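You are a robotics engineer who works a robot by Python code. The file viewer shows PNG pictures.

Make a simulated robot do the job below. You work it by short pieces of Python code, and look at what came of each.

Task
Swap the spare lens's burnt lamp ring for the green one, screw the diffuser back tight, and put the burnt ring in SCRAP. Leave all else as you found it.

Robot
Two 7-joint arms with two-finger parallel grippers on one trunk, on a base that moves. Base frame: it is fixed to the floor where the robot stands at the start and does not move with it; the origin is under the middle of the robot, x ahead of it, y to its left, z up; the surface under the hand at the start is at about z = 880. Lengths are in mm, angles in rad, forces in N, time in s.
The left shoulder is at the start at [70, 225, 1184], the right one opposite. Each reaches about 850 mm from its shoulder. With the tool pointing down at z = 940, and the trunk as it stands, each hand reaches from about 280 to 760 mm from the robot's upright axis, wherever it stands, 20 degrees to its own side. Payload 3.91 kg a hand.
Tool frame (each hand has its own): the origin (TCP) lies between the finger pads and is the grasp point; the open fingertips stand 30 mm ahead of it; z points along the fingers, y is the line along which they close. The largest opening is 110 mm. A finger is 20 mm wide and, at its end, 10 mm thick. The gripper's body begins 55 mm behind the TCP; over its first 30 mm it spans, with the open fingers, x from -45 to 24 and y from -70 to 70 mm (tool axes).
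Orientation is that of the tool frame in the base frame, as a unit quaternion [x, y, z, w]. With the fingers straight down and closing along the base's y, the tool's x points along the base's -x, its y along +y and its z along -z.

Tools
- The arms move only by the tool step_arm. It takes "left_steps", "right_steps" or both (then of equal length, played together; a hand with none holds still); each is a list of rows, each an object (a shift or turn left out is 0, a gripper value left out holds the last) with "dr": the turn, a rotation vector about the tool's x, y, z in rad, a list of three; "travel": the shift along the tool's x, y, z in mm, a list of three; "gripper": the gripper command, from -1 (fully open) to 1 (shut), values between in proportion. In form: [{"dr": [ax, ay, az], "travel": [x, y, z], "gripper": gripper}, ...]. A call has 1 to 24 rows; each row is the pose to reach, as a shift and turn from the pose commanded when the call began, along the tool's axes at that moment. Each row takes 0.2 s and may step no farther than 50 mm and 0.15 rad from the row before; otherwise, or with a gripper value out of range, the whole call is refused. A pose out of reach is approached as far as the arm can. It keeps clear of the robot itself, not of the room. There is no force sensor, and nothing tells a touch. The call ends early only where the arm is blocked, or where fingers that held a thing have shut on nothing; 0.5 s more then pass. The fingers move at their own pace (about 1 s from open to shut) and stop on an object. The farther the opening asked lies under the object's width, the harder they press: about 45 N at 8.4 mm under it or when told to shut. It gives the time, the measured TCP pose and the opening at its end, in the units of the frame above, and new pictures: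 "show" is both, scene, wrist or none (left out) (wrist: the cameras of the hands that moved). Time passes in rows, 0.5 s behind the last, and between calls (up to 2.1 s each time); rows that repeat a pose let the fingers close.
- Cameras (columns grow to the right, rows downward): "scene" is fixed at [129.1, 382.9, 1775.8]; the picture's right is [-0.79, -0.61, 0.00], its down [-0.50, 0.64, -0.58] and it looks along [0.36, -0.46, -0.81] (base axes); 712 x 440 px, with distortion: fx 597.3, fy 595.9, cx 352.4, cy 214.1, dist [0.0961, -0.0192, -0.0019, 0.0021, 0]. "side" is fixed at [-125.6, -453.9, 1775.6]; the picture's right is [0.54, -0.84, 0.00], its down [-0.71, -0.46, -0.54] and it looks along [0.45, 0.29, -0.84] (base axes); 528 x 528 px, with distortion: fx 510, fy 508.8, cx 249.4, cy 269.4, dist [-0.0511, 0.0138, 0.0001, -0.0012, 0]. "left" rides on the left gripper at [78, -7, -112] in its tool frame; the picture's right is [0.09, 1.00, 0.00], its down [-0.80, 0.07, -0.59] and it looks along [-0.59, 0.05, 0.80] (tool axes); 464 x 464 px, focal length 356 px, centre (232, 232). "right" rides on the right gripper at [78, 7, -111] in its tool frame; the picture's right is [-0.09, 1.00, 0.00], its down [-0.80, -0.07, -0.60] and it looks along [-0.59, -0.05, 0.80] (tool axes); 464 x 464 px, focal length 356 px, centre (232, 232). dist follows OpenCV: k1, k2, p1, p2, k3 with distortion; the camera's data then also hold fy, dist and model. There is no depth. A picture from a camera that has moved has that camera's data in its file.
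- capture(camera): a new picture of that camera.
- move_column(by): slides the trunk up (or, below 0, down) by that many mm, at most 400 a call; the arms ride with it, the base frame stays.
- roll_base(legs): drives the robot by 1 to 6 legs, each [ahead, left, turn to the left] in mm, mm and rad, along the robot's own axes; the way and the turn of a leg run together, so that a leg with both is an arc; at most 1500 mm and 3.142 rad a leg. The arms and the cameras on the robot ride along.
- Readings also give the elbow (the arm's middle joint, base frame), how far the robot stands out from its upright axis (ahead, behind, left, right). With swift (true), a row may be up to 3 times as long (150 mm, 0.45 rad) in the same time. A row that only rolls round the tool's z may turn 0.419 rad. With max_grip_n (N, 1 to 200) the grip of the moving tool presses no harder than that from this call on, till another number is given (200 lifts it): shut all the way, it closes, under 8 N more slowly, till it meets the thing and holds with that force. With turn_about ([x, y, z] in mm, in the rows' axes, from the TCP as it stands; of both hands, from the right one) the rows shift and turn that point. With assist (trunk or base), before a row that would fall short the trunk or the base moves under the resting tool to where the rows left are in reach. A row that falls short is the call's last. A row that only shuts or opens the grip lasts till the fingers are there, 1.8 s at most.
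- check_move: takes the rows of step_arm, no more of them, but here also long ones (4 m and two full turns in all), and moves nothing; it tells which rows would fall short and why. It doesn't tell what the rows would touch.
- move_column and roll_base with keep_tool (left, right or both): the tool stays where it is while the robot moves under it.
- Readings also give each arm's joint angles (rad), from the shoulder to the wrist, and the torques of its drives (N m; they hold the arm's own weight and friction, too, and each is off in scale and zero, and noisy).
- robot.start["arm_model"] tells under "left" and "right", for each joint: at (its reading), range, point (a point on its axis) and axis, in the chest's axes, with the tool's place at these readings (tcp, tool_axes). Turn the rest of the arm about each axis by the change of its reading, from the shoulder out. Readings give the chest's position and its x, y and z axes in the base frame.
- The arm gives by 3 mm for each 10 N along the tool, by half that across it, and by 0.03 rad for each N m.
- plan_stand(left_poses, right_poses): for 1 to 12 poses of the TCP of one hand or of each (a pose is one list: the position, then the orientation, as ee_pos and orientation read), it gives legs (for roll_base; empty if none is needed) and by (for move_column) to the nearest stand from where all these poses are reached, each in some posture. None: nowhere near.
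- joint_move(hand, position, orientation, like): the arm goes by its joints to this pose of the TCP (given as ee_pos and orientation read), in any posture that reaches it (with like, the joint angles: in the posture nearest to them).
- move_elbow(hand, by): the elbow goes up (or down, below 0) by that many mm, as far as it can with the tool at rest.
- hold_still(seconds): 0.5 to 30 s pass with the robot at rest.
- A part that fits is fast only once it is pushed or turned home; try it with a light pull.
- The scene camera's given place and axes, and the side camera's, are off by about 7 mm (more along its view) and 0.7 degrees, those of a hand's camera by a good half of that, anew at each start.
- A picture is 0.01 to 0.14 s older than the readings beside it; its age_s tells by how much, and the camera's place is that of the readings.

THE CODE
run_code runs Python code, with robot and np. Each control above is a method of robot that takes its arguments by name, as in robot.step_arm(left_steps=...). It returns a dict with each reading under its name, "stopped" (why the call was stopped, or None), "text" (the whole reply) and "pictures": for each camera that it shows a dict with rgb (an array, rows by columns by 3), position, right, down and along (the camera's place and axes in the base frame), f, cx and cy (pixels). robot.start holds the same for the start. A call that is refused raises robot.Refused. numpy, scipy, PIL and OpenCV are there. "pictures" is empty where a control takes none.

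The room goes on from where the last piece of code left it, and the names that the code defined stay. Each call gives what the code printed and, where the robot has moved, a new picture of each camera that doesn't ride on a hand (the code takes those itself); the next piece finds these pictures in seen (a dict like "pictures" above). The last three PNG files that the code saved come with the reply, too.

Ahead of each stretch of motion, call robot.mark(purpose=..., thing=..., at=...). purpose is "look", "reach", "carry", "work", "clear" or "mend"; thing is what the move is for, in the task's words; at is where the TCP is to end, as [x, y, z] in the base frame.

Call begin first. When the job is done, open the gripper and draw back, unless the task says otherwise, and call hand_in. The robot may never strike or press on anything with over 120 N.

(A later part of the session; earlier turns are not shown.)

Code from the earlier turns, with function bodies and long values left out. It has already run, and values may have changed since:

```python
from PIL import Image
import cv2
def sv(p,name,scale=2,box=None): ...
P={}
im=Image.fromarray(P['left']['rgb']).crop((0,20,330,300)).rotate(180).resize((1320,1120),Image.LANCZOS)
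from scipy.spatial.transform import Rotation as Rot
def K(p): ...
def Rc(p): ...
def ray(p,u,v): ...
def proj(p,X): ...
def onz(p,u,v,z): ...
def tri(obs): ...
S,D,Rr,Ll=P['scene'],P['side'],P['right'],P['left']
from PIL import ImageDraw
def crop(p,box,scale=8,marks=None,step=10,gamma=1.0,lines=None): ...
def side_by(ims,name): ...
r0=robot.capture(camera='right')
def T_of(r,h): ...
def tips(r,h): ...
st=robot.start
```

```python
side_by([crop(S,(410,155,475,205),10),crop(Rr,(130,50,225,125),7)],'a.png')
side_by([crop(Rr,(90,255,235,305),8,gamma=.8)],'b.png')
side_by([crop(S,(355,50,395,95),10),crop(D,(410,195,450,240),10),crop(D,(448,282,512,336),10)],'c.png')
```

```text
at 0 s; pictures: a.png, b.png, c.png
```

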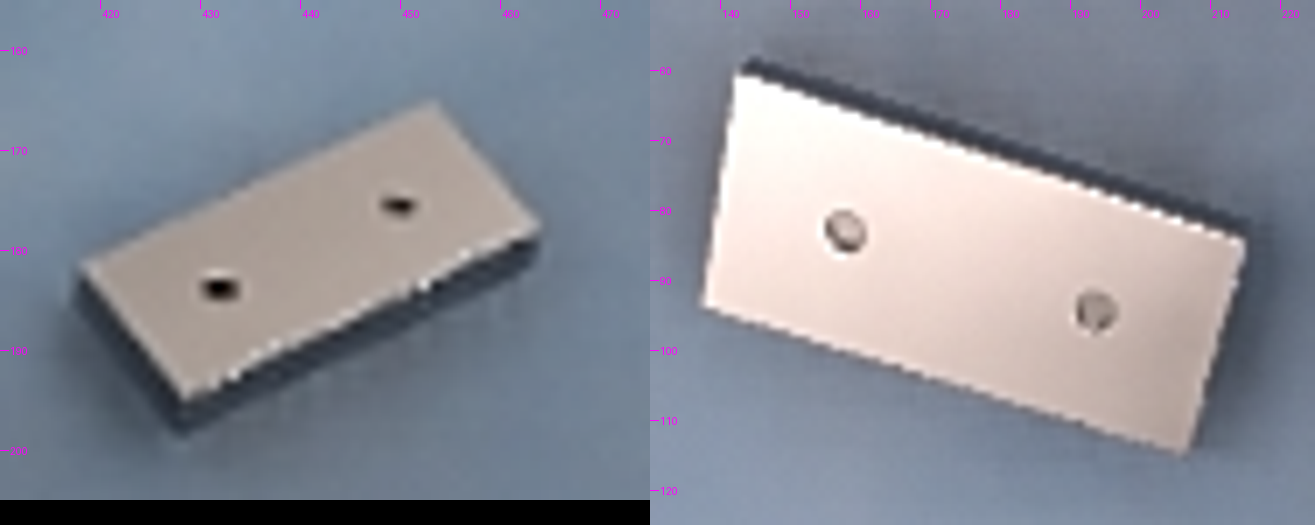

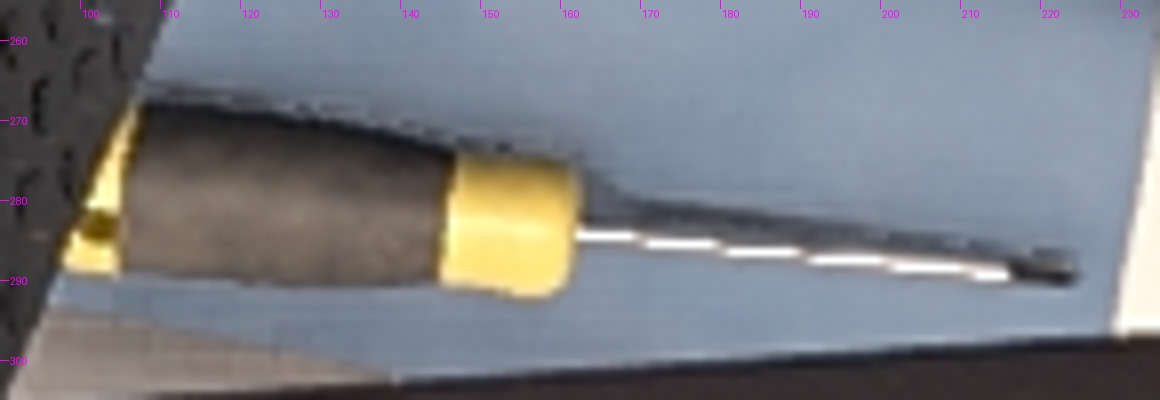

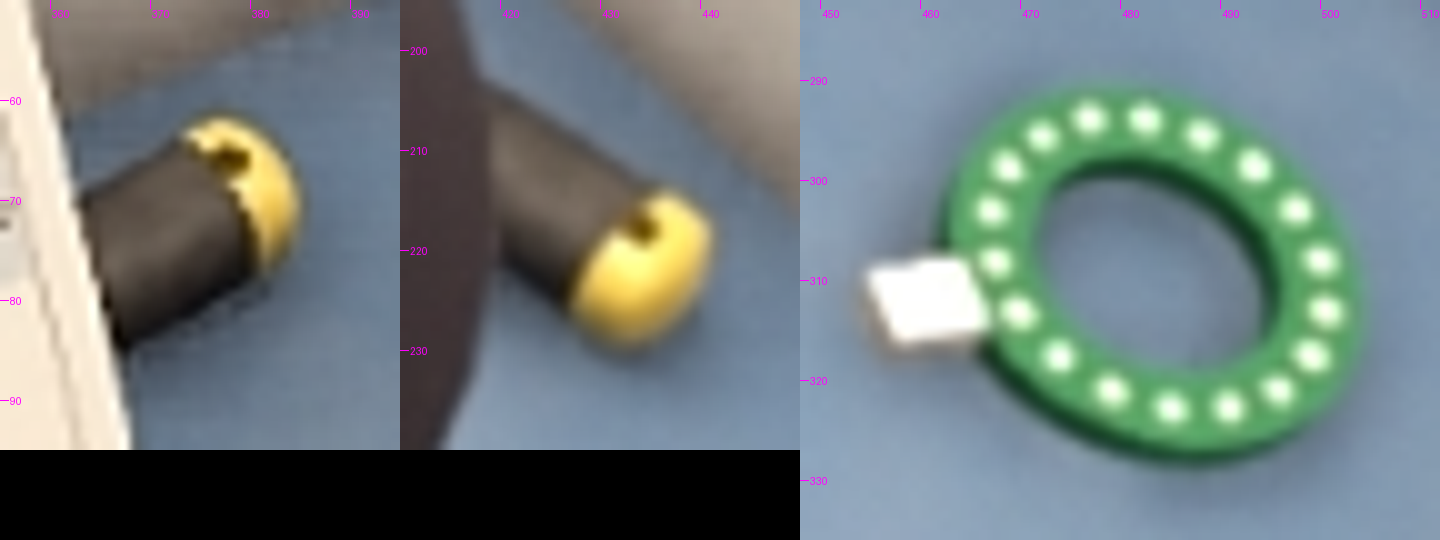

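```python
from scipy.optimize import least_squares
FR={}   # frames
def addframe(name,cam,p,rd=None):
    f=dict(p); f['cam']=cam; f['rd']=rd; FR[name]=f; return f
for n,c in [('S0','scene'),('D0','side'),('R0','right'),('L0','left')]: addframe(n,c,P[c],st)
CAL={c:np.zeros(6) for c in ['scene','side','left','right']}   # in camera axes: shift, rotvec
def cal(f,x=None):
    if isinstance(f,str): f=FR[f]
    x=CAL[f['cam']] if x is None else x
    R=Rc(f); g=dict(f); g['position']=np.array(f['position'])+R.T@x[:3]
    R2=(R.T@Rot.from_rotvec(x[3:]).as_matrix()).T
    g['right'],g['down'],g['along']=R2; return g
OBS=[] # (frame, point name, u, v, sigma)
def ob(fr,n,u,v,s=0.5): OBS.append((fr,n,u,v,s))
PRI={}  # name -> (xyz, sigma xyz)
def tp(r,h,loc): p,R=T_of(r,h); return p+R.apply(loc)
for h,k in [('right','R'),('left','L')]:
    for sy in (-1,1):
        for sx in (-1,1):
            PRI[f'{k}f{sy}{sx}']=(tp(st,h,[10*sx,55*sy,30]),np.array([.6,.6,.8]))
ob('R0','Rf-11',115.3,183.2,1);ob('R0','Rf-1-1',126.5,218,1);ob('R0','Rf11',370.5,161.3,1);ob('R0','Rf1-1',365.3,199.5,1)
ob('L0','Lf-11',102.5,154.3,1);ob('L0','Lf-1-1',107.7,192.5,1);ob('L0','Lf11',358,176,1);ob('L0','Lf1-1',346.8,211,1)
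ob('S0','Rf-1-1',463.5,75.5,.8);ob('S0','Rf-11',474.5,81,.8);ob('S0','Lf11',235.8,236,.8)
ob('D0','Lf11',156.5,82,.8);ob('D0','Lf1-1',163,77.5,.8)
ob('S0','lens',345+405/8,195+372/8,1);ob('D0','lens',165+377/8,175+318/8,1);ob('R0','lens',270+730/5,195/5,1)
ob('S0','sR',345+643/8,195+257/8);ob('D0','sR',165+497/8,175+470/8);ob('R0','sR',270+411/5,80/5)
ob('S0','sL',345+158/8,195+497/8);ob('D0','sL',165+260/8,175+180/8)
ob('S0','tab',345+540/8,195+595/8);ob('D0','tab',165+203/8,175+437/8)
ob('S0','h1',449.8,175.5);ob('R0','h1',130+196/7,50+231/7);ob('S0','h2',432,183.8);ob('R0','h2',130+446/7,50+311/7)
ob('S0','b1',464.2,177.5);ob('R0','b1',130+86/7,50+72/7);ob('S0','b2',453.3,164.8);ob('R0','b2',130+52/7,50+305/7)
ob('S0','b3',417.8,181.5);ob('R0','b3',130+538/7,50+456/7);ob('S0','b4',428.6,195.2);ob('R0','b4',130+596/7,50+240/7)
ob('S0','cR',394.3,203);ob('R0','cR',260.5,117)
ob('S0','cL',174,299.7);ob('L0','cL',311,184.5);ob('D0','cL',188.5,130)
ob('S0','cTR',355,41,1);ob('D0','cTR',358.5,123.5,1)
ob('S0','gtab',400+583/7,60+88/7);ob('D0','gtab',460.8,312)
ob('S0','sdhole',377.9,65.9);ob('D0','sdhole',434.2,217.7);ob('R0','sdhole',102.2,283.2)
PRI['cR']=(np.array([470,-165,881]),np.array([100,100,3.]));PRI['cL']=(np.array([630,205,881]),np.array([100,100,3.]))
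PT={}
def BA(verbose=True):
    names=sorted({o[1] for o in OBS}); cams=list(CAL)
    x0=[CAL[c] for c in cams]
    for n in names:
        if n in PT: x0.append(PT[n])
        elif n in PRI: x0.append(PRI[n][0])
        else: x0.append(tri([(cal(o[0]),o[2],o[3]) for o in OBS if o[1]==n])[0])
    x0=np.concatenate(x0).astype(float)
    frs=sorted({o[0] for o in OBS})
    byf={f:[o for o in OBS if o[0]==f] for f in frs}
    def res(x):
        C={c:x[6*i:6*i+6] for i,c in enumerate(cams)}; X={n:x[24+3*i:27+3*i] for i,n in enumerate(names)}
        r=[]
        for f in frs:
            g=cal(f,C[FR[f]['cam']]); os_=byf[f]
            uv=np.atleast_2d(proj(g,[X[o[1]] for o in os_]))
            r.append(((uv-[[o[2],o[3]] for o in os_])/np.array([[o[4]] for o in os_])).ravel())
        for c in cams:
            s=[7,7,10,.012,.012,.012] if c in('scene','side') else [4,4,5,.007,.007,.007]
            r.append(C[c]/s)
        for n in names:
            if n in PRI: r.append((X[n]-PRI[n][0])/PRI[n][1])
        return np.concatenate(r)
    so=least_squares(res,x0,x_scale='jac'); x=so.x
    cov=np.linalg.inv(so.jac.T@so.jac); sd=np.sqrt(np.diag(cov))
    for i,c in enumerate(cams):
        CAL[c]=x[6*i:6*i+6]
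        if verbose: print(c,CAL[c][:3],np.degrees(CAL[c][3:]),'sd',sd[6*i:6*i+3],np.degrees(sd[6*i+3:6*i+6]))
    for i,n in enumerate(names):
        PT[n]=x[24+3*i:27+3*i]
        if verbose: print(n,PT[n],sd[24+3*i:27+3*i],[(o[0],np.round(proj(cal(o[0]),PT[n])-o[2:4],1).tolist()) for o in OBS if o[1]==n])
    print('cost',so.cost*2,len(so.fun)-len(x))
BA()
```

```text
scene [ 3.6   1.86 -2.4 ] [-0.97 -0.3   0.38] sd [3.79 3.63 2.7 ] [0.24 0.24 0.16]
side [ 2.12 -1.24 -0.19] [ 0.32  0.26 -0.18] sd [4.48 4.6  4.3 ] [0.25 0.24 0.18]
left [ 1.31 -1.19  3.37] [-0.13  0.11 -0.07] sd [0.91 0.85 1.09] [0.26 0.26 0.28]
right [-3.87 -3.29  3.39] [ 0.19 -0.34  0.18] sd [0.87 0.82 1.  ] [0.24 0.24 0.2 ]
Lf-1-1 [ 511.3    44.41 1140.78] [0.51 0.49 0.72] [('L0', [0.2, 0.6])]
Lf-11 [ 491.97   44.58 1141.35] [0.5  0.5  0.73] [('L0', [0.1, -0.4])]
Lf1-1 [ 511.34  154.83 1140.75] [0.5 0.5 0.7] [('L0', [-0.5, 0.4]), ('D0', [-0.4, -0.5])]
Lf11 [ 492.16  154.53 1141.32] [0.49 0.5  0.69] [('L0', [0.2, -0.6]), ('S0', [0.0, -0.2]), ('D0', [0.1, -0.1])]
Rf-1-1 [ 409.31 -246.68 1159.3 ] [0.5  0.5  0.69] [('R0', [0.3, 0.4]), ('S0', [-0.1, 0.2])]
Rf-11 [ 390.03 -246.45 1159.73] [0.48 0.5  0.7 ] [('R0', [0.0, -0.5]), ('S0', [0.2, 0.0])]
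Rf1-1 [ 409.29 -136.12 1159.48] [0.5  0.48 0.7 ] [('R0', [-0.4, 0.4])]
Rf11 [ 389.85 -136.39 1159.86] [0.48 0.49 0.71] [('R0', [-0.1, -0.3])]
b1 [ 387.45 -289.67  889.57] [1.47 1.77 3.4 ] [('S0', [0.1, 0.0]), ('R0', [0.0, 0.0])]
b2 [ 419.99 -303.07  890.11] [1.63 1.92 3.6 ] [('S0', [-0.0, -0.0]), ('R0', [-0.0, -0.0])]
b3 [ 451.06 -229.78  889.53] [1.56 1.44 2.86] [('S0', [0.0, 0.0]), ('R0', [0.0, 0.0])]
b4 [ 418.61 -216.36  888.03] [1.44 1.37 2.75] [('S0', [-0.3, -0.2]), ('R0', [-0.0, -0.2])]
cL [635.59 213.07 881.66] [2.03 1.48 2.35] [('S0', [0.0, 0.1]), ('L0', [0.0, 0.0]), ('D0', [0.1, 0.1])]
cR [ 461.4  -168.16  881.15] [1.45 1.31 2.02] [('S0', [-0.4, -0.3]), ('R0', [-0.0, -0.3])]
cTR [ 598.99 -230.68 1141.21] [2.42 1.98 2.55] [('S0', [-0.3, -0.6]), ('D0', [-0.4, 0.6])]
gtab [ 505.77 -556.36  887.74] [2.74 3.03 3.8 ] [('S0', [0.1, 0.1]), ('D0', [0.1, -0.1])]
h1 [ 411.56 -278.3   888.65] [1.53 1.69 3.3 ] [('S0', [0.1, 0.1]), ('R0', [0.0, 0.1])]
h2 [ 426.93 -241.22  889.46] [1.5  1.47 2.94] [('S0', [0.1, 0.1]), ('R0', [0.0, 0.1])]
lens [377.59 -47.51 980.99] [1.16 1.22 2.21] [('S0', [0.5, 0.1]), ('D0', [-0.4, 0.4]), ('R0', [0.1, 0.4])]
sL [400.28   4.17 979.68] [1.21 1.05 1.87] [('S0', [-0.0, -0.0]), ('D0', [-0.0, 0.0])]
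sR [356.97 -98.98 979.15] [0.95 0.9  1.59] [('S0', [0.0, -0.0]), ('D0', [0.1, 0.1]), ('R0', [0.1, 0.0])]
sdhole [ 685.25 -421.85  907.19] [3.02 2.32 3.3 ] [('S0', [-0.0, 0.1]), ('D0', [-0.0, 0.0]), ('R0', [-0.1, 0.1])]
tab [332.   -27.55 969.62] [1.19 1.12 1.95] [('S0', [0.1, 0.1]), ('D0', [0.2, -0.2])]
cost 19.367958676422703 55
at 0 s; pictures: none, as the robot has not moved
```

```python
R0,S0,D0,L0=[cal(n) for n in ['R0','S0','D0','L0']]
for n,(u,v) in dict(tip=(225,289),front=(162,283.6),yb=(146,282.3),cap=(106,278.6),w1=(108,267.5),w2=(105,289.3),f1=(154,275),f2=(153,291.7)).items(): print(n,onz(R0,u,v,893))
print('end',onz(D0,438.5,224.8,894),onz(S0,383.8,66.5,894))
print('green',onz(D0,484,308.4,885),[np.linalg.norm(onz(D0,u,v,885)-onz(D0,484,308.4,885)) for u,v in [(504.5,312),(480,290),(486,327),(496,311),(480,298)]])
for u,v in [(611,692),(744,825),(622,941),(492,792)]: print('tray',onz(D0,u/2,v/2,910))
print(tri([(S0,1080/2,366/2),(D0,611/2,692/2)]),tri([(S0,1209/2,288/2),(D0,744/2,825/2)]))
for u,v in [(129,316),(601,1027),(1055,670),(1055,572),(710,268)]: print('table',onz(D0,u/2,v/2,880))
print('card back',onz(R0,425/2,477/2,880))
print('card TL',onz(S0,92,131.5,1141))
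AM=st['arm_model']
def chest(r): return np.array(r['chest position']),np.array(r['chest axes']).T
def fk(h,q,r=None,dz=0,full=False):
    m=AM[h];R=np.eye(3);t=np.zeros(3);pts=[];axs=[]
    for i in range(7):
        a=np.array(m['axis'][i]);a=a/np.linalg.norm(a);p=np.array(m['point'][i])
        pts.append(R@p+t);axs.append(R@a)
        Ri=Rot.from_rotvec(a*(q[i]-m['at'][i])).as_matrix()
        t=R@(p-Ri@p)+t;R=R@Ri
    cp,cR=chest(r or st);cp=cp+[0,0,dz]
    pos=cp+cR@(R@np.array(m['tcp'])+t);RR=cR@R@np.array(m['tool_axes']).T
    if full: return pos,RR,np.array([cp+cR@p for p in pts]),np.array([cR@a for a in axs])
    return pos,RR
print(fk('left',st['left_joint angles']),fk('right',st['right_joint angles']))
def ik(h,p,R,q0,r=None,dz=0,it=60,center=0.0):
    rg=np.array(AM[h]['range']);q=np.array(q0,float);Rm=R.as_matrix()
    for k in range(it):
        pos,RR,pts,axs=fk(h,q,r,dz,True)
        e=np.r_[(p-pos)/200,Rot.from_matrix(Rm@RR.T).as_rotvec()]
        if np.abs(e).max()<1e-4 and (center==0 or k>5): break
        J=np.vstack([np.cross(axs,pos-pts).T/200,axs.T])
        free=np.ones(7,bool)
        for _ in range(3):
            Jf=J*free; Ji=Jf.T@np.linalg.inv(Jf@Jf.T+1e-4*np.eye(6)); dq=Ji@e
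            if center and k<5:
                mid=rg.mean(1);hw=(rg[:,1]-rg[:,0])/2
                dq+=(np.eye(7)-Ji@Jf)@(-center*((q-mid)/hw)**5*free)
            bad=((q+dq<rg[:,0])&(q<=rg[:,0]+1e-6))|((q+dq>rg[:,1])&(q>=rg[:,1]-1e-6))
            if not (bad&free).any():break
            free&=~bad
        dq*=min(1,0.3/np.abs(dq).max());q=np.clip(q+dq,rg[:,0],rg[:,1])
    return q,np.linalg.norm(e[:3])*200,np.linalg.norm(e[3:])
def ori(z,x):
    z=np.array(z,float);z/=np.linalg.norm(z);x=np.array(x,float);x-=z*(x@z);x/=np.linalg.norm(x)
    return Rot.from_matrix(np.c_[x,np.cross(z,x),z])
def down(deg):  # tool down, tool x (camera side) heading deg
    a=np.radians(deg);return ori([0,0,-1],[np.cos(a),np.sin(a),0])
```

```text
tip [ 729.14 -238.02  893.  ]
front [ 707.92 -336.1   893.  ]
yb [ 702.77 -360.65  893.  ]
cap [ 689.08 -421.12  893.  ]
w1 [ 666.63 -411.05  893.  ]
w2 [ 711.98 -429.85  893.  ]
f1 [ 688.49 -344.58  893.  ]
f2 [ 724.48 -354.36  893.  ]
end [ 683.92 -436.94  894.  ] [ 682.74 -440.47  894.  ]
green [ 541.16 -593.79  885.  ] [np.float64(40.952668080131005), np.float64(43.09820914667489), np.float64(42.105500846250834), np.float64(23.952197693811108), np.float64(24.19794889602682)]
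tray [ 263.44 -334.5   910.  ]
tray [ 216.78 -493.    910.  ]
tray [  76.17 -451.17  910.  ]
tray [ 123.9  -294.16  910.  ]
(array([ 263.01, -336.2 ,  917.88]), [2.92, 2.92]) (array([ 215.82, -492.99,  913.89]), [0.55, 0.55])
table [391.88 410.9  880.  ]
table [  15.57 -469.63  880.  ]
table [ 534.35 -688.23  880.  ]
table [ 647.3  -655.31  880.  ]
table [ 857.97 -148.22  880.  ]
card back [ 635.91 -247.02  880.  ]
card TL [ 774.07  149.44 1141.  ]
(array([ 497.96,  101.18, 1172.64]), array([[-1.,  0.,  0.],
       [ 0.,  1.,  0.],
       [-0.,  0., -1.]])) (array([ 396.13, -190.02, 1192.08]), array([[-1.  ,  0.  ,  0.01],
       [ 0.  ,  1.  ,  0.  ],
       [-0.01,  0.  , -1.  ]]))
at 0 s; pictures: none, as the robot has not moved
```

```python
CMD={h:T_of(st,h) for h in ('left','right')}
GR={'left':-1.0,'right':-1.0}
LAST=st
def row(h,p,R,g=None):
    p0,R0_=CMD[h]
    d={'travel':R0_.inv().apply(np.array(p,float)-p0).tolist(),'dr':(R0_.inv()*R).as_rotvec().tolist()}
    if g is not None: d['gripper']=float(np.clip(g,-1,1))
    return d
def chk(h,poses):
    r=robot.check_move(**{h+'_steps':[row(h,p,R) for p,R in poses]}); print(r['text']); return r
ax=np.array([.214,.977,0]);out=np.array([.977,-.214,0])
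for lean in (0,10):
    a=np.radians(lean);z=out*np.sin(a)+np.array([0,0,-np.cos(a)])
    for sx in (-1,1):
        Rg=ori(z,sx*ax);pg=np.array([703,-360,895])-z*21
        print(lean,sx);chk('right',[(pg-z*100,Rg),(pg,Rg)])
        print(ik('right',pg,Rg,st['right_joint angles']))
crop(S,(0,120,260,440),3,gamma=.5,step=20).save('a.png')
crop(D,(150,0,528,400),2.5,gamma=.8,step=20).save('b.png')
crop(S,(330,0,712,250),3,gamma=.7,step=20).save('c.png')
```

```text
0 -1
right hand would fall short: row 1, 2 (row 1: joint 2, 5 at its end (1 is at the shoulder); short by 231.0 mm and 0.82 rad; another posture of the arm reaches the last pose; with assist the robot looks for a place from which the rows are in reach)
(array([-1.15,  2.57,  0.59,  1.08, -0.77,  0.56,  0.88]), np.float64(44.15317364996133), np.float64(0.24428963706906692))
0 1
right hand would fall short: row 1, 2 (row 1: joint 2, 5, 7 at its end (1 is at the shoulder); short by 227.0 mm and 1.047 rad; another posture of the arm reaches the last pose; with assist the robot looks for a place from which the rows are in reach)
(array([-1.15,  2.57,  0.66,  0.78, -1.19,  0.86,  3.  ]), np.float64(131.3942915744381), np.float64(0.5604996933847595))
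10 -1
right hand would fall short: row 1, 2 (row 1: joint 2, 5 at its end (1 is at the shoulder); short by 76.0 mm and 0.279 rad; another posture of the arm reaches the last pose; with assist the robot looks for a place from which the rows are in reach)
(array([-1.15,  2.57,  0.59,  1.12, -0.73,  0.45,  0.91]), np.float64(28.89692664981029), np.float64(0.14698950369501645))
10 1
right hand would fall short: row 1, 2 (row 1: joint 5, 7 at its end (1 is at the shoulder); short by 232.0 mm and 1.134 rad; another posture of the arm reaches the last pose; with assist the robot looks for a place from which the rows are in reach)
(array([-1.15,  2.57,  0.71,  0.78, -1.17,  0.79,  3.  ]), np.float64(127.03093830283072), np.float64(0.5883793308268859))
at 0 s; pictures: scene, side, a.png, b.png, c.png
```

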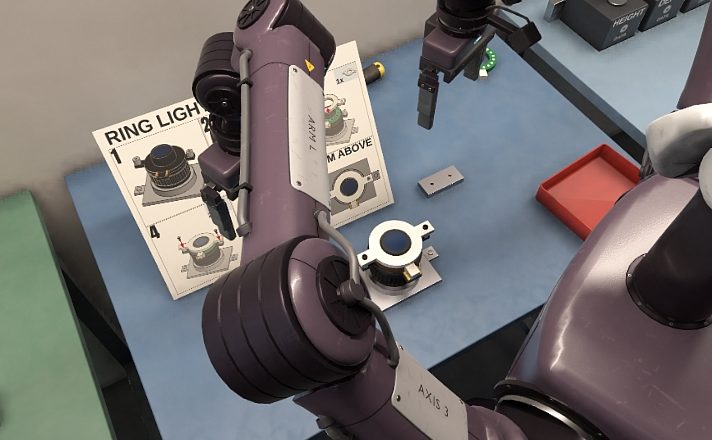

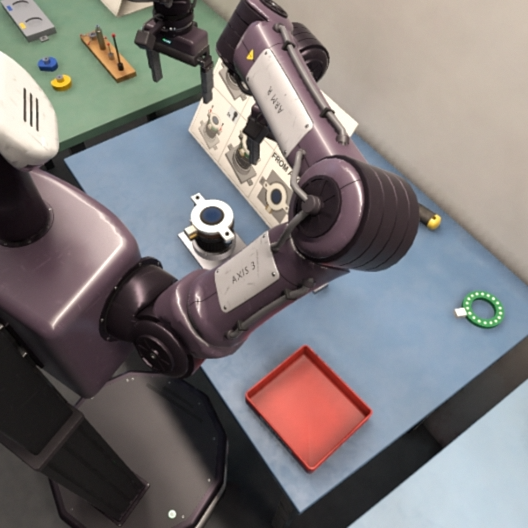

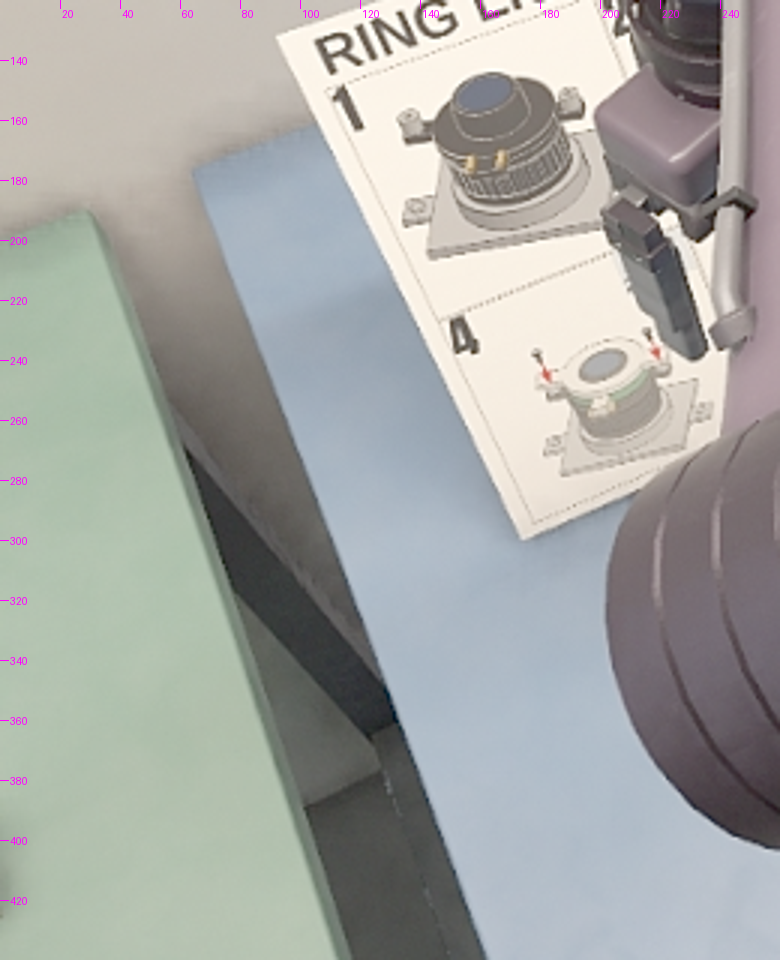

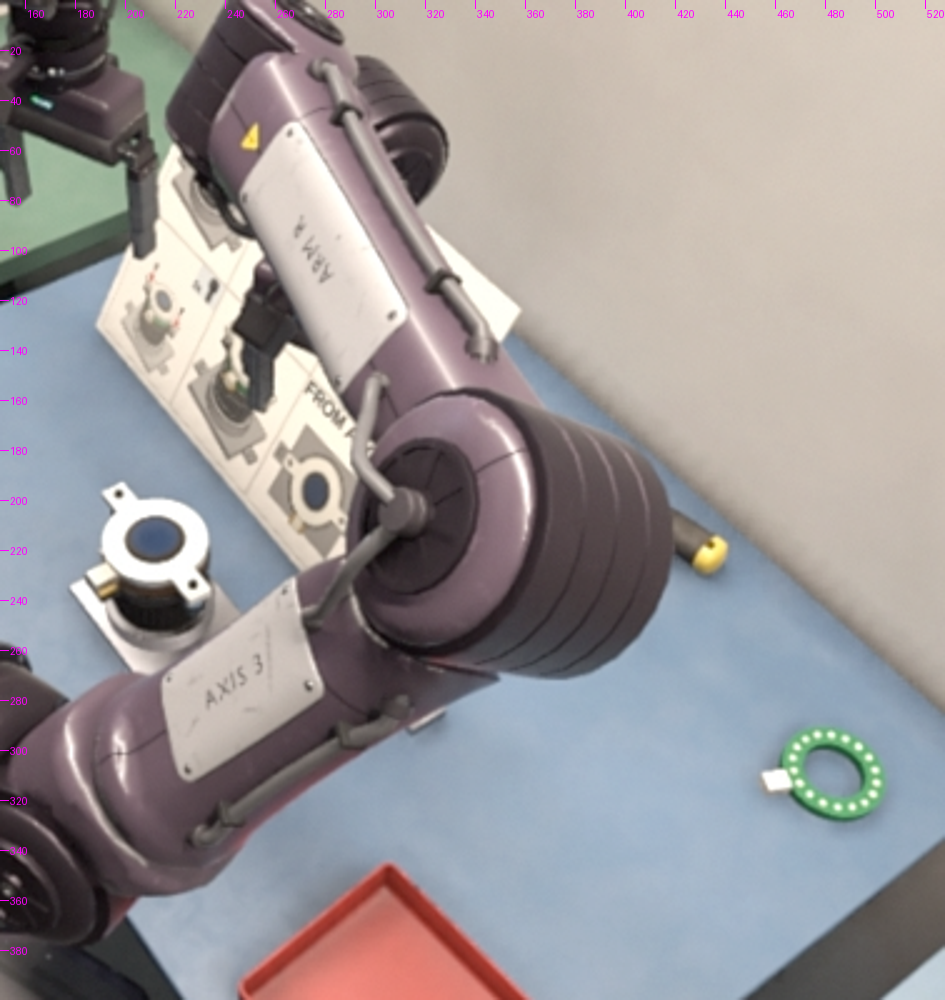

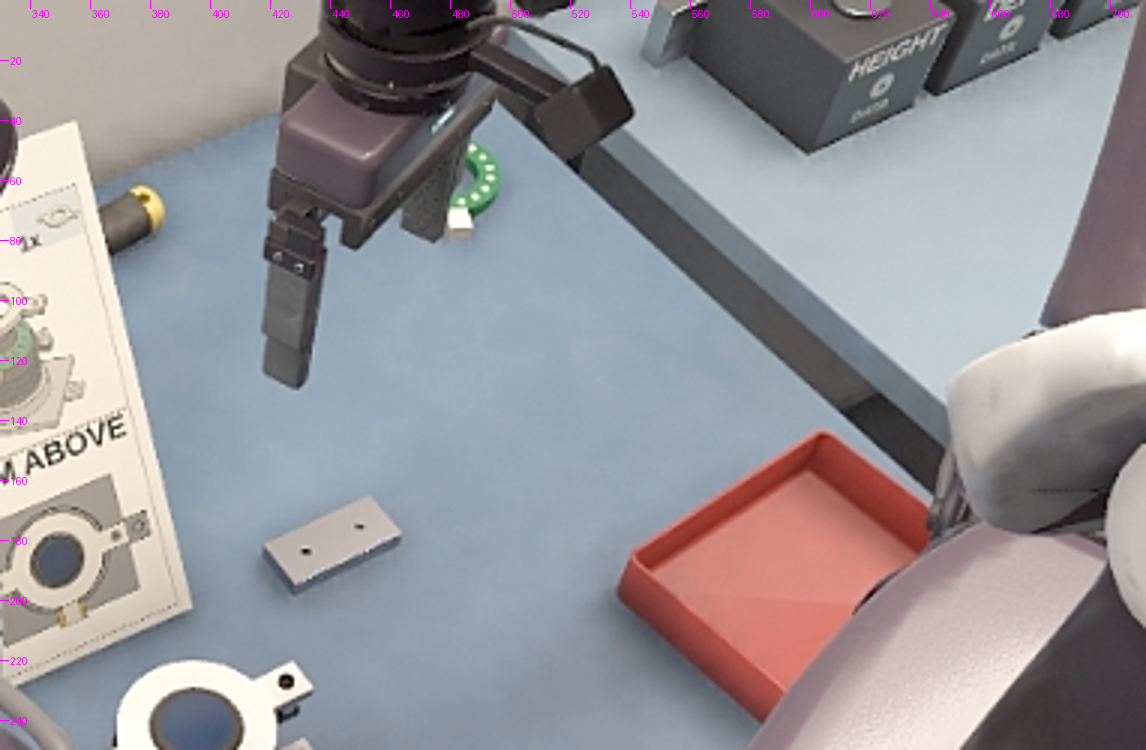

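```python
nrm=np.array([.923,-.384,0])
print('wall',[onz(S0,u,v,0)@nrm for u,v in [(101,389.3),(127,377)]],'edge',np.array([647.3,-655.3,0])@nrm,onz(S0,64,177,880)@nrm,'sd',np.array([703,-360,0])@nrm)
rng=np.random.default_rng(0)
def margin(h,q):
    rg=np.array(AM[h]['range']);return np.minimum(q-rg[:,0],rg[:,1]-q)
def sols(h,p,R,dz=0,n=40,r=None,show=6):
    rg=np.array(AM[h]['range']);o=[]
    for k in range(n):
        q,e,er=ik(h,np.array(p,float),R,rng.uniform(rg[:,0],rg[:,1]),r,dz,it=50)
        if e<.5 and er<.003:o.append(q)
    o.sort(key=lambda q:-margin(h,q).min())
    for q in o[:show]: print('   ',q,'m %.2f'%margin(h,q).min(),'elbow',fk(h,q,r,dz,True)[2][3].round())
    return o
import time;t=time.time()
for lean in (0,10):
    a=np.radians(lean);z=out*np.sin(a)+np.array([0,0,-np.cos(a)])
    for sx in (-1,1):
        Rg=ori(z,sx*ax);pg=np.array([703,-360,895])-z*21
        print(lean,sx);sols('right',pg,Rg,n=25,show=4)
print(time.time()-t)
```

```text
wall [np.float64(862.3383938263786), np.float64(859.6974295452272)] edge 849.0930999999999 852.2454636505987 sd 787.109
0 -1
    [ 1.22  0.22  0.1   0.41 -0.26 -1.64 -1.34] m 0.37 elbow [ 351. -292. 1101.]
    [ 1.31  0.26  0.07  0.25 -0.48 -1.57 -1.14] m 0.22 elbow [ 355. -301. 1126.]
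    [ 1.39  0.15  0.06  0.11  0.52 -1.5  -2.04] m 0.08 elbow [ 365. -270. 1150.]
    [ 1.4   0.15  0.07  0.09  0.52 -1.49 -2.03] m 0.06 elbow [ 366. -270. 1153.]
0 1
    [ 1.2   0.19  0.07  0.45  0.08 -1.66  1.5 ] m 0.35 elbow [ 351. -282. 1095.]
    [ 1.39  0.15  0.06  0.12  0.52 -1.5   1.1 ] m 0.08 elbow [ 365. -270. 1149.]
    [ 1.39  0.27  0.01  0.1  -0.53 -1.49  2.05] m 0.07 elbow [ 358. -303. 1151.]
    [ 1.4   0.27  0.01  0.1  -0.53 -1.49  2.05] m 0.06 elbow [ 358. -303. 1152.]
10 -1
    [ 1.05  0.25  0.18  0.69 -0.78 -1.6  -0.88] m 0.41 elbow [ 331. -301. 1056.]
    [ 0.99  0.21  0.19  0.8  -0.49 -1.64 -1.15] m 0.37 elbow [ 325. -289. 1038.]
    [ 0.96  0.18  0.14  0.87 -0.09 -1.66 -1.49] m 0.35 elbow [ 322. -280. 1029.]
    [1.74 0.1  2.43 0.57 0.97 0.71 2.45] m 0.14 elbow [ 366. -266. 1217.]
10 1
    [ 1.15  0.09  0.08  0.55  0.99 -1.51  0.67] m 0.47 elbow [ 351. -252. 1080.]
    [ 0.96  0.16  0.08  0.86  0.21 -1.66  1.4 ] m 0.35 elbow [ 324. -275. 1030.]
    [ 1.64  0.15  2.27  0.35  1.16  0.63 -0.46] m 0.29 elbow [ 364. -283. 1191.]
    [ 1.63  0.17  2.27  0.31  1.18  0.62 -0.43] m 0.27 elbow [ 363. -289. 1187.]
1.0315487384796143
at 0 s; pictures: none, as the robot has not moved
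```

```python
def best(h,p,R,dz=0,sh=(0,0),n=30,sign=None):
    o=sols(h,np.array(p,float)-[sh[0],sh[1],0],R,dz,n,show=0)
    res={}
    for q in o:
        k='up' if q[5]>0 else 'dn'
        if q[1]>1.57: continue
        m=margin(h,q)[:6].min()
        if k not in res or m>res[k][0]: res[k]=(m,q)
    return '  '.join('%s %.2f %s'%(k,v[0],np.round(v[1][:6],1)) for k,v in sorted(res.items()))
for sh in [(0,0),(0,-130)]:
  for dz in (0,130,250):
    print('shift',sh,'dz',dz)
    for n,p in dict(sL=(400,4,1160),sR=(357,-99,1160),sRup=(357,-99,1200),h2=(427,-241,1070),h1=(411,-278,1070)).items():
        print('  L',n,best('left',p,down(0),dz,sh,20))
    for n,p in dict(lens=(378,-48,1000),sL=(400,4,1010),tray=(170,-390,950),green=(541,-594,910)).items():
        print('  R',n,best('right',p,down(-90),dz,sh,20))
```

```text
shift (0, 0) dz 0
  L sL up 0.13 [ 2.5  0.2 -1.9  1.7 -1.3  0.9]
  L sR up 0.19 [ 2.8 -0.1 -2.   1.7 -0.7  1.1]
  L sRup up 0.21 [ 2.8 -0.1 -2.   1.5 -1.   1.2]
  L h2 
  L h1 
  R lens up 0.42 [ 2.4  0.3 -2.1  2.1 -0.9  0.5]
code8:41: RuntimeWarning: divide by zero encountered in scalar divide
  dq*=min(1,0.3/np.abs(dq).max());q=np.clip(q+dq,rg[:,0],rg[:,1])
  R sL up 0.03 [ 2.   0.3 -1.7  1.8 -1.4  0.4]
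  R tray 
  R green dn 0.14 [ 0.8  0.5  0.4  1.   0.  -1.9]  up 0.11 [ 1.6  0.7 -2.4  0.3 -1.4  0.8]
shift (0, 0) dz 130
  L sL up 0.44 [ 2.4  0.2 -2.1  1.9 -0.9  0.7]
  L sR up 0.00 [ 2.  -0.1 -1.6  1.7 -1.5  0.4]
  L sRup up 0.32 [ 2.5 -0.1 -1.9  1.7 -0.9  0.8]
  L h2 
  L h1 
  R lens dn 0.13 [ 1.7  0.4 -1.8  2.  -1.3 -0. ]  up 0.38 [ 1.9  0.3 -2.1  2.  -1.1  0.1]
  R sL up 0.40 [ 1.9  0.1 -2.1  1.8 -1.1  0.2]
  R tray dn 0.08 [ 1.6 -0.1  2.1  2.4  1.2 -0.4]
  R green dn 0.48 [ 0.8  0.5  0.4  0.6  0.3 -1.5]  up 0.06 [ 1.3  0.6 -2.5  0.2 -0.9  0.9]
shift (0, 0) dz 250
  L sL up 0.34 [ 2.   0.2 -2.   1.9 -1.1  0.3]
  L sR up 0.00 [ 1.6 -0.1 -1.7  1.6 -1.5  0.1]
  L sRup up 0.07 [ 1.8 -0.1 -1.7  1.7 -1.4  0.2]
  L h2 
  L h1 
  R lens dn 0.43 [ 1.5  0.3 -2.1  1.8 -1.  -0.1]  up 0.00 [ 1.9 -0.  -2.6  1.8 -0.5  0.1]
  R sL dn 0.25 [ 1.4  0.2 -1.9  1.6 -1.2 -0.2]  up 0.06 [ 1.9 -0.2 -2.5  1.7 -0.6  0.2]
  R tray dn 0.19 [ 1.2 -0.2  2.2  2.1  1.1 -0.7]
  R green 
shift (0, -130) dz 0
  L sL up 0.02 [ 2.6  0.5 -2.   1.9 -1.4  0.9]
  L sR up 0.16 [ 2.6  0.3 -1.8  1.9 -1.3  0.9]
  L sRup 
  L h2 up 0.09 [ 2.2 -0.2 -1.8  1.4 -1.4  0.7]
  L h1 up 0.13 [ 2.3 -0.3 -1.9  1.3 -1.3  0.8]
  R lens up 0.35 [ 2.2 -0.  -1.9  1.8 -1.   0.6]
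  R sL up 0.16 [ 2.1 -0.2 -1.8  1.4 -1.3  0.5]
  R tray 
  R green up 0.18 [ 2.   0.9 -2.4  1.2 -1.2  0.4]
shift (0, -130) dz 130
  L sL up 0.33 [ 2.4  0.6 -2.2  2.1 -1.1  0.6]
  L sR up 0.17 [ 2.2  0.4 -1.8  2.1 -1.3  0.5]
  L sRup up 0.02 [ 2.9  0.  -2.4  2.1 -0.2  0.9]
  L h2 up 0.01 [ 1.7 -0.1 -1.7  1.4 -1.5  0.2]
  L h1 up 0.01 [ 1.7 -0.3 -1.7  1.3 -1.5  0.2]
  R lens dn 0.05 [ 1.6 -0.  -1.7  1.6 -1.4 -0. ]  up 0.25 [ 1.7 -0.1 -1.9  1.6 -1.2  0.2]
  R sL up 0.11 [ 1.9 -0.3 -2.1  1.5 -1.   0.4]
  R tray 
  R green dn 0.29 [ 0.6  0.3  0.6  1.  -1.1 -1.7]  up 0.36 [ 1.5  0.9 -2.1  1.  -1.1  0.3]
shift (0, -130) dz 250
  L sL up 0.00 [ 2.4  0.3 -2.6  2.1 -0.6  0.3]
  L sR up 0.43 [ 2.1  0.2 -2.1  2.1 -1.   0.2]
  L sRup up 0.38 [ 2.3  0.2 -2.2  2.1 -0.8  0.4]
  L h2 dn 0.10 [ 0.3 -0.3 -0.7  1.5 -0.1 -1.9]  up 0.03 [ 1.9 -0.4 -2.4  1.4 -0.7  0.5]
  L h1 dn 0.08 [ 0.4 -0.3 -0.9  1.4  0.5 -1.9]  up 0.07 [ 1.6 -0.3 -2.   1.2 -1.2  0.2]
  R lens dn 0.30 [ 1.4 -0.1 -2.   1.4 -1.1 -0.1]
  R sL dn 0.13 [ 0.3 -0.3 -0.9  1.3  0.4 -1.7]  up 0.03 [ 1.6 -0.4 -2.2  1.2 -0.9  0.3]
  R tray dn 0.27 [-0.9  0.1  0.3  2.2 -1.1 -1.2]
  R green dn 0.66 [ 0.5  0.3  0.4  0.8 -0.3 -1.3]  up 0.35 [ 1.1  0.6 -1.8  0.4 -1.   0.3]
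at 0 s; pictures: none, as the robot has not moved
```

```python
import warnings;warnings.filterwarnings('ignore')
from scipy.optimize import minimize
def stand(bx,by,th,dz):
    Rz=Rot.from_euler('z',th).as_matrix()
    return {'chest position':(Rz@np.array([8.,-1,0])+[bx,by,1180.5+dz]).tolist(),'chest axes':(Rz@np.array(st['chest axes']).T).T.tolist()}
def opt(h,p,R,r,q0=None):
    rg=np.array(AM[h]['range']);Rm=R.as_matrix();p=np.array(p,float)
    if q0 is None:q0=[2.,.3,-2.1,1.6,-1.,.4,0]
    q,_,_=ik(h,p,R,q0,r,it=25)
    def eq(x):
        pos,RR=fk(h,x[:7],r);return np.r_[(pos-p)/200,Rot.from_matrix(RR@Rm.T).as_rotvec()]
    def jq(x):
        pos,RR,pts,axs=fk(h,x[:7],r,0,True);return np.c_[np.vstack([np.cross(axs,pos-pts).T/200,axs.T]),np.zeros(6)]
    w=np.r_[np.ones(6),0]
    A=np.r_[np.c_[np.eye(7),-w],np.c_[-np.eye(7),-w]];b=np.r_[-rg[:,0],rg[:,1]]
    s=minimize(lambda x:-x[7],np.r_[q,0],jac=lambda x:-np.eye(8)[7],method='SLSQP',constraints=[{'type':'eq','fun':eq,'jac':jq},{'type':'ineq','fun':lambda x:A@x+b,'jac':lambda x:A}],options={'maxiter':30})
    ok=np.abs(eq(s.x)).max()<2e-3
    return (s.x[7] if ok else -9),s.x[:7]
a=np.radians(12);zl=out*np.sin(a)+np.array([0,0,-np.cos(a)])
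T=[('left','sL',(400,4,1170),down(0)),('left','sR',(357,-99,1170),down(0)),('left','h1',(411,-278,1070),down(0)),
('right','lens',(378,-48,990),down(-50)),('right','sL',(400,4,1010),down(-50)),('right','tray',(200,-420,940),down(-70)),('right','green',(541,-594,910),down(-70)),('right','sd',np.array([703,-360,895])-zl*22,ori(zl,-ax))]
print([t[1] for t in T])
for b in [(0,0,0),(0,-130,0),(30,-150,0),(0,0,-.39),(40,-60,-.2),(30,-100,-.1),(70,-40,-.39),(70,-20,-.25)]:
    for dz in (-60,0,70,140):
        r=stand(*b,dz);print(b,dz,np.array([opt(h,p,R,r)[0] for h,n,p,R in T]))
```

```text
['sL', 'sR', 'h1', 'lens', 'sL', 'tray', 'green', 'sd']
(0, 0, 0) -60 [ 0.18  0.2  -0.3   0.44  0.48 -0.    0.04  0.27]
(0, 0, 0) 0 [ 0.3   0.33 -0.33  0.42  0.5   0.01  0.16  0.35]
(0, 0, 0) 70 [ 0.42  0.35 -0.38  0.44  0.48  0.1   0.26  0.42]
(0, 0, 0) 140 [ 0.49  0.34 -9.    0.44  0.46  0.24  0.1   0.19]
(0, -130, 0) -60 [ 0.07  0.14  0.11  0.38  0.2  -0.35  0.14  0.3 ]
(0, -130, 0) 0 [ 0.19  0.27  0.14  0.36  0.2  -0.32  0.22  0.36]
(0, -130, 0) 70 [ 0.31  0.39  0.15  0.34  0.19 -0.17  0.32  0.41]
(0, -130, 0) 140 [ 0.36  0.39  0.14  0.32  0.18 -0.    0.42  0.38]
(30, -150, 0) -60 [ 0.01  0.11  0.23  0.34  0.16 -9.    0.13  0.32]
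(30, -150, 0) 0 [ 0.13  0.24  0.24  0.31  0.15 -9.    0.21  0.37]
(30, -150, 0) 70 [ 0.26  0.33  0.23  0.29  0.14 -0.27  0.32  0.43]
(30, -150, 0) 140 [ 0.26  0.27  0.22  0.27  0.13 -0.06  0.43  0.49]
(0, 0, -0.39) -60 [ 0.01  0.14  0.12  0.33  0.15 -0.01 -9.   -9.  ]
(0, 0, -0.39) 0 [ 0.13  0.26  0.18  0.32  0.15  0.06 -9.   -9.  ]
(0, 0, -0.39) 70 [ 0.26  0.39  0.21  0.29  0.14  0.18 -9.   -9.  ]
(0, 0, -0.39) 140 [ 0.25  0.4   0.22  0.28  0.12  0.34 -9.   -9.  ]
(40, -60, -0.2) -60 [ 0.01  0.14  0.15  0.41  0.24 -0.19  0.16  0.31]
(40, -60, -0.2) 0 [ 0.14  0.27  0.17  0.38  0.23 -0.16  0.24  0.36]
(40, -60, -0.2) 70 [ 0.24  0.36  0.18  0.34  0.2  -0.06  0.32  0.41]
(40, -60, -0.2) 140 [0.18 0.3  0.17 0.32 0.18 0.1  0.4  0.22]
(30, -100, -0.1) -60 [ 0.02  0.13  0.17  0.38  0.21 -0.32  0.15  0.32]
(30, -100, -0.1) 0 [ 0.14  0.26  0.19  0.36  0.2  -0.29  0.23  0.37]
(30, -100, -0.1) 70 [ 0.27  0.35  0.19  0.33  0.18 -0.16  0.33  0.43]
(30, -100, -0.1) 140 [0.23 0.3  0.18 0.3  0.17 0.02 0.42 0.48]
(70, -40, -0.39) -60 [-0.11  0.1   0.32  0.32  0.15 -0.27  0.16  0.22]
(70, -40, -0.39) 0 [ 0.04  0.24  0.33  0.28  0.11 -0.08  0.23  0.24]
(70, -40, -0.39) 70 [0.05 0.22 0.33 0.24 0.08 0.02 0.3  0.15]
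(70, -40, -0.39) 140 [-0.03  0.15  0.31  0.22  0.07 -9.    0.25 -0.24]
(70, -20, -0.25) -60 [ 0.03  0.16  0.07  0.46  0.35 -0.12  0.15  0.33]
(70, -20, -0.25) 0 [ 0.17  0.29  0.1   0.44  0.32 -0.1   0.23  0.38]
(70, -20, -0.25) 70 [ 0.2   0.37  0.1   0.41  0.28 -0.    0.32  0.44]
(70, -20, -0.25) 140 [0.13 0.32 0.09 0.37 0.25 0.15 0.39 0.46]
at 0 s; pictures: none, as the robot has not moved
```

```python
for b in [(20,-70,-.18,120),(35,-70,-.17,110),(20,-100,-.1,130)]:
    r=stand(*b);print(b)
    for h,n,p,R in T:
        m,q=opt(h,p,R,r);print('  ',h,n,'%.2f'%m,q,fk(h,q,r,0,True)[2][3].round())
r=stand(35,-70,-.17,110)
for up in (1,-1):
  for psi in (-20,10,40,70,100):
    z=np.array([np.cos(np.radians(psi)),np.sin(np.radians(psi)),0])
    o=[opt('right',np.array([400,-190,1130])-20*z,ori(z,[0,0,up]),r,q0) for q0 in ([0,.6,-.5,2,0,0,0],[0,.6,-.5,2,0,0,2],[0,.6,-.5,2,0,0,-2],None)]
    m,q=max(o,key=lambda a:a[0]);print(up,psi,'%.2f'%m,q,fk('right',q,r,0,True)[2][3].round())
```

```text
(20, -70, -0.18, 120)
   left sL 0.25 [ 2.5   0.68 -2.09  2.26 -1.21  0.61  0.12] [ 315.  283. 1491.]
   left sR 0.35 [ 2.4   0.37 -1.88  2.17 -1.12  0.64  0.44] [ 344.  190. 1508.]
   left h1 0.18 [ 1.92 -0.22 -1.86  1.36 -1.29  0.41  0.2 ] [ 386.    6. 1394.]
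   right lens 0.31 [ 1.81 -0.09 -1.93  1.74 -1.15  0.17  0.95] [ 346. -312. 1364.]
   right sL 0.17 [ 1.75 -0.23 -1.82  1.5  -1.3   0.19  0.86] [ 347. -269. 1346.]
   right tray 0.06 [ 2.04  1.68 -2.5   2.45 -1.31 -0.38  0.21] [ -14. -597. 1276.]
   right green 0.37 [ 1.52  0.56 -2.19  0.66 -1.09  0.47 -0.3 ] [ 283. -496. 1275.]
   right sd -0.03 [ 1.4  -0.11 -2.59  0.23 -0.78  0.73  0.9 ] [ 345. -315. 1234.]
(35, -70, -0.17, 110)
   left sL 0.22 [ 2.51  0.69 -2.02  2.29 -1.24  0.64  0.15] [ 325.  288. 1481.]
   left sR 0.32 [ 2.41  0.36 -1.82  2.19 -1.14  0.66  0.47] [ 354.  193. 1500.]
   left h1 0.17 [ 1.95 -0.23 -1.83  1.39 -1.3   0.42  0.23] [ 397.    7. 1391.]
   right lens 0.33 [ 1.85 -0.08 -1.93  1.82 -1.14  0.18  1.01] [ 360. -312. 1367.]
   right sL 0.19 [ 1.79 -0.21 -1.82  1.58 -1.28  0.21  0.93] [ 362. -271. 1350.]
   right tray 0.01 [ 2.13  1.86 -2.51  2.5  -1.45 -0.41  0.17] [ -34. -582. 1237.]
   right green 0.37 [ 1.58  0.68 -2.19  0.84 -1.09  0.4  -0.26] [ 280. -519. 1282.]
   right sd 0.41 [ 1.48  0.05 -2.15  0.45 -1.01  0.36  0.64] [ 364. -353. 1251.]
(20, -100, -0.1, 130)
   left sL 0.27 [ 2.48  0.67 -2.11  2.25 -1.2   0.58  0.02] [ 291.  272. 1499.]
   left sR 0.33 [ 2.36  0.38 -1.87  2.18 -1.14  0.6   0.36] [ 330.  187. 1510.]
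   left h1 0.18 [ 1.89 -0.22 -1.84  1.4  -1.29  0.37  0.16] [ 381.    4. 1397.]
   right lens 0.30 [ 1.77 -0.1  -1.94  1.72 -1.16  0.15  1.01] [ 366. -313. 1363.]
   right sL 0.17 [ 1.71 -0.23 -1.83  1.46 -1.3   0.17  0.9 ] [ 363. -272. 1346.]
   right tray 0.01 [ 2.01  1.75 -2.56  2.5  -1.28 -0.49  0.27] [  11. -624. 1278.]
   right green 0.40 [ 1.55  0.75 -2.16  0.92 -1.06  0.34 -0.19] [ 281. -546. 1295.]
   right sd 0.38 [ 1.44  0.05 -2.19  0.41 -0.97  0.37  0.7 ] [ 365. -361. 1259.]
1 -20 0.16 [-0.32  0.1  -1.26  2.35  1.3   0.15  2.52] [ -19. -301. 1004.]
1 10 -0.06 [ 1.27  0.64 -1.82  2.58 -1.46 -2.07 -0.08] [ 277. -507. 1210.]
1 40 0.00 [-0.42 -0.35  0.43  2.51 -1.46 -0.18 -2.75] [ -12. -193. 1024.]
1 70 0.29 [-0.14  0.52  0.14  2.22 -1.18  0.38 -2.46] [  28. -452. 1032.]
1 100 0.63 [ 0.72  1.03 -0.88  1.88 -0.84  1.03 -2.43] [ 147. -570. 1173.]
-1 -20 0.16 [-0.32  0.1  -1.26  2.35  1.3   0.15 -0.62] [ -19. -301. 1004.]
-1 10 -0.06 [ 0.59  0.79 -1.94  2.57  1.52 -0.32 -0.08] [ 154. -521. 1100.]
-1 40 0.00 [-0.42 -0.35  0.43  2.51 -1.46 -0.17  0.39] [ -12. -193. 1024.]
-1 70 0.29 [-0.14  0.52  0.14  2.22 -1.18  0.38  0.68] [  28. -452. 1032.]
-1 100 0.63 [ 0.72  1.03 -0.88  1.88 -0.84  1.03  0.71] [ 147. -570. 1173.]
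at 0 s; pictures: none, as the robot has not moved
```

```python
LOG=[]
def sync(r,hs=('left','right')):
    global LAST;LAST=r
    for h in hs: CMD[h]=T_of(r,h)
robot.mark(purpose='reach',thing='screwdriver',at=[397,-327,1300])
r=robot.move_column(by=110);print(r['stopped'])
r=robot.roll_base(legs=[[41,-67,-0.17]]);print(r['text']);sync(r)
def snap(cam,name):
    p=robot.capture(camera=cam)['pictures'][cam];return addframe(name,cam,p,LAST)
snap('left','L1');snap('right','R1')
side_by([crop(FR['L1'],(0,0,464,464),2,step=50)],'a.png');side_by([crop(FR['R1'],(0,0,464,464),2,step=50)],'b.png')
def camtool(n):
    f=FR[n];p,R=T_of(f['rd'],f['cam']);return R.inv().apply(f['position']-p),np.degrees(Rot.from_matrix(R.as_matrix().T@Rc(f).T).as_rotvec())
for n in ['L0','L1','R0','R1']:print(n,camtool(n))
```

```text
None
clock: 3.6
left_ee_pos: [547.8, -57.9, 1280.6]
left_orientation: [0.084, 0.996, 0.002, -0.002]
left_opening: 109.8
left_joint angles: [2.492, 0.237, -2.15, 1.431, -1.463, 0.909, 2.541]
left_joint torques: [12.38, 1.45, 5.39, -4.65, -0.37, -0.21, 0.0]
left_elbow: [335.3, 165.3, 1524.3]
right_ee_pos: [400.7, -326.7, 1300.1]
right_orientation: [0.085, 0.996, 0.004, -0.001]
right_opening: 109.8
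right_joint angles: [-0.311, 2.552, 0.892, 1.911, -1.466, 0.958, 2.578]
right_joint torques: [10.75, 3.21, 5.21, -5.85, -0.04, 0.14, 0.02]
right_elbow: [130.1, -466.9, 1536.3]
trunk travel left (down, up): [-789.0, 151.0]
robot x, y, heading: [36.5, -69.6, -0.165]
stands out: [556.0, 265.0, 351.0, 461.0]
chest position: [41.2, -71.8, 1293.5]
chest axes: [[0.9859, -0.1672, -0.0053], [0.1672, 0.9859, 0.0036], [0.0046, -0.0044, 1.0]]
L0 (array([  77.9,   -8. , -113.3]), array([-29.38, -26.93,  81.86]))
L1 (array([  78.02,   -7.09, -111.19]), array([-29.6 , -26.89,  81.85]))
R0 (array([  78.8 ,    7.13, -113.59]), array([-27.72, -30.19,  91.43]))
R1 (array([  80.24,    6.1 , -111.14]), array([-27.58, -30.16,  91.35]))
at 4 s; pictures: scene, side, a.png, b.png
```

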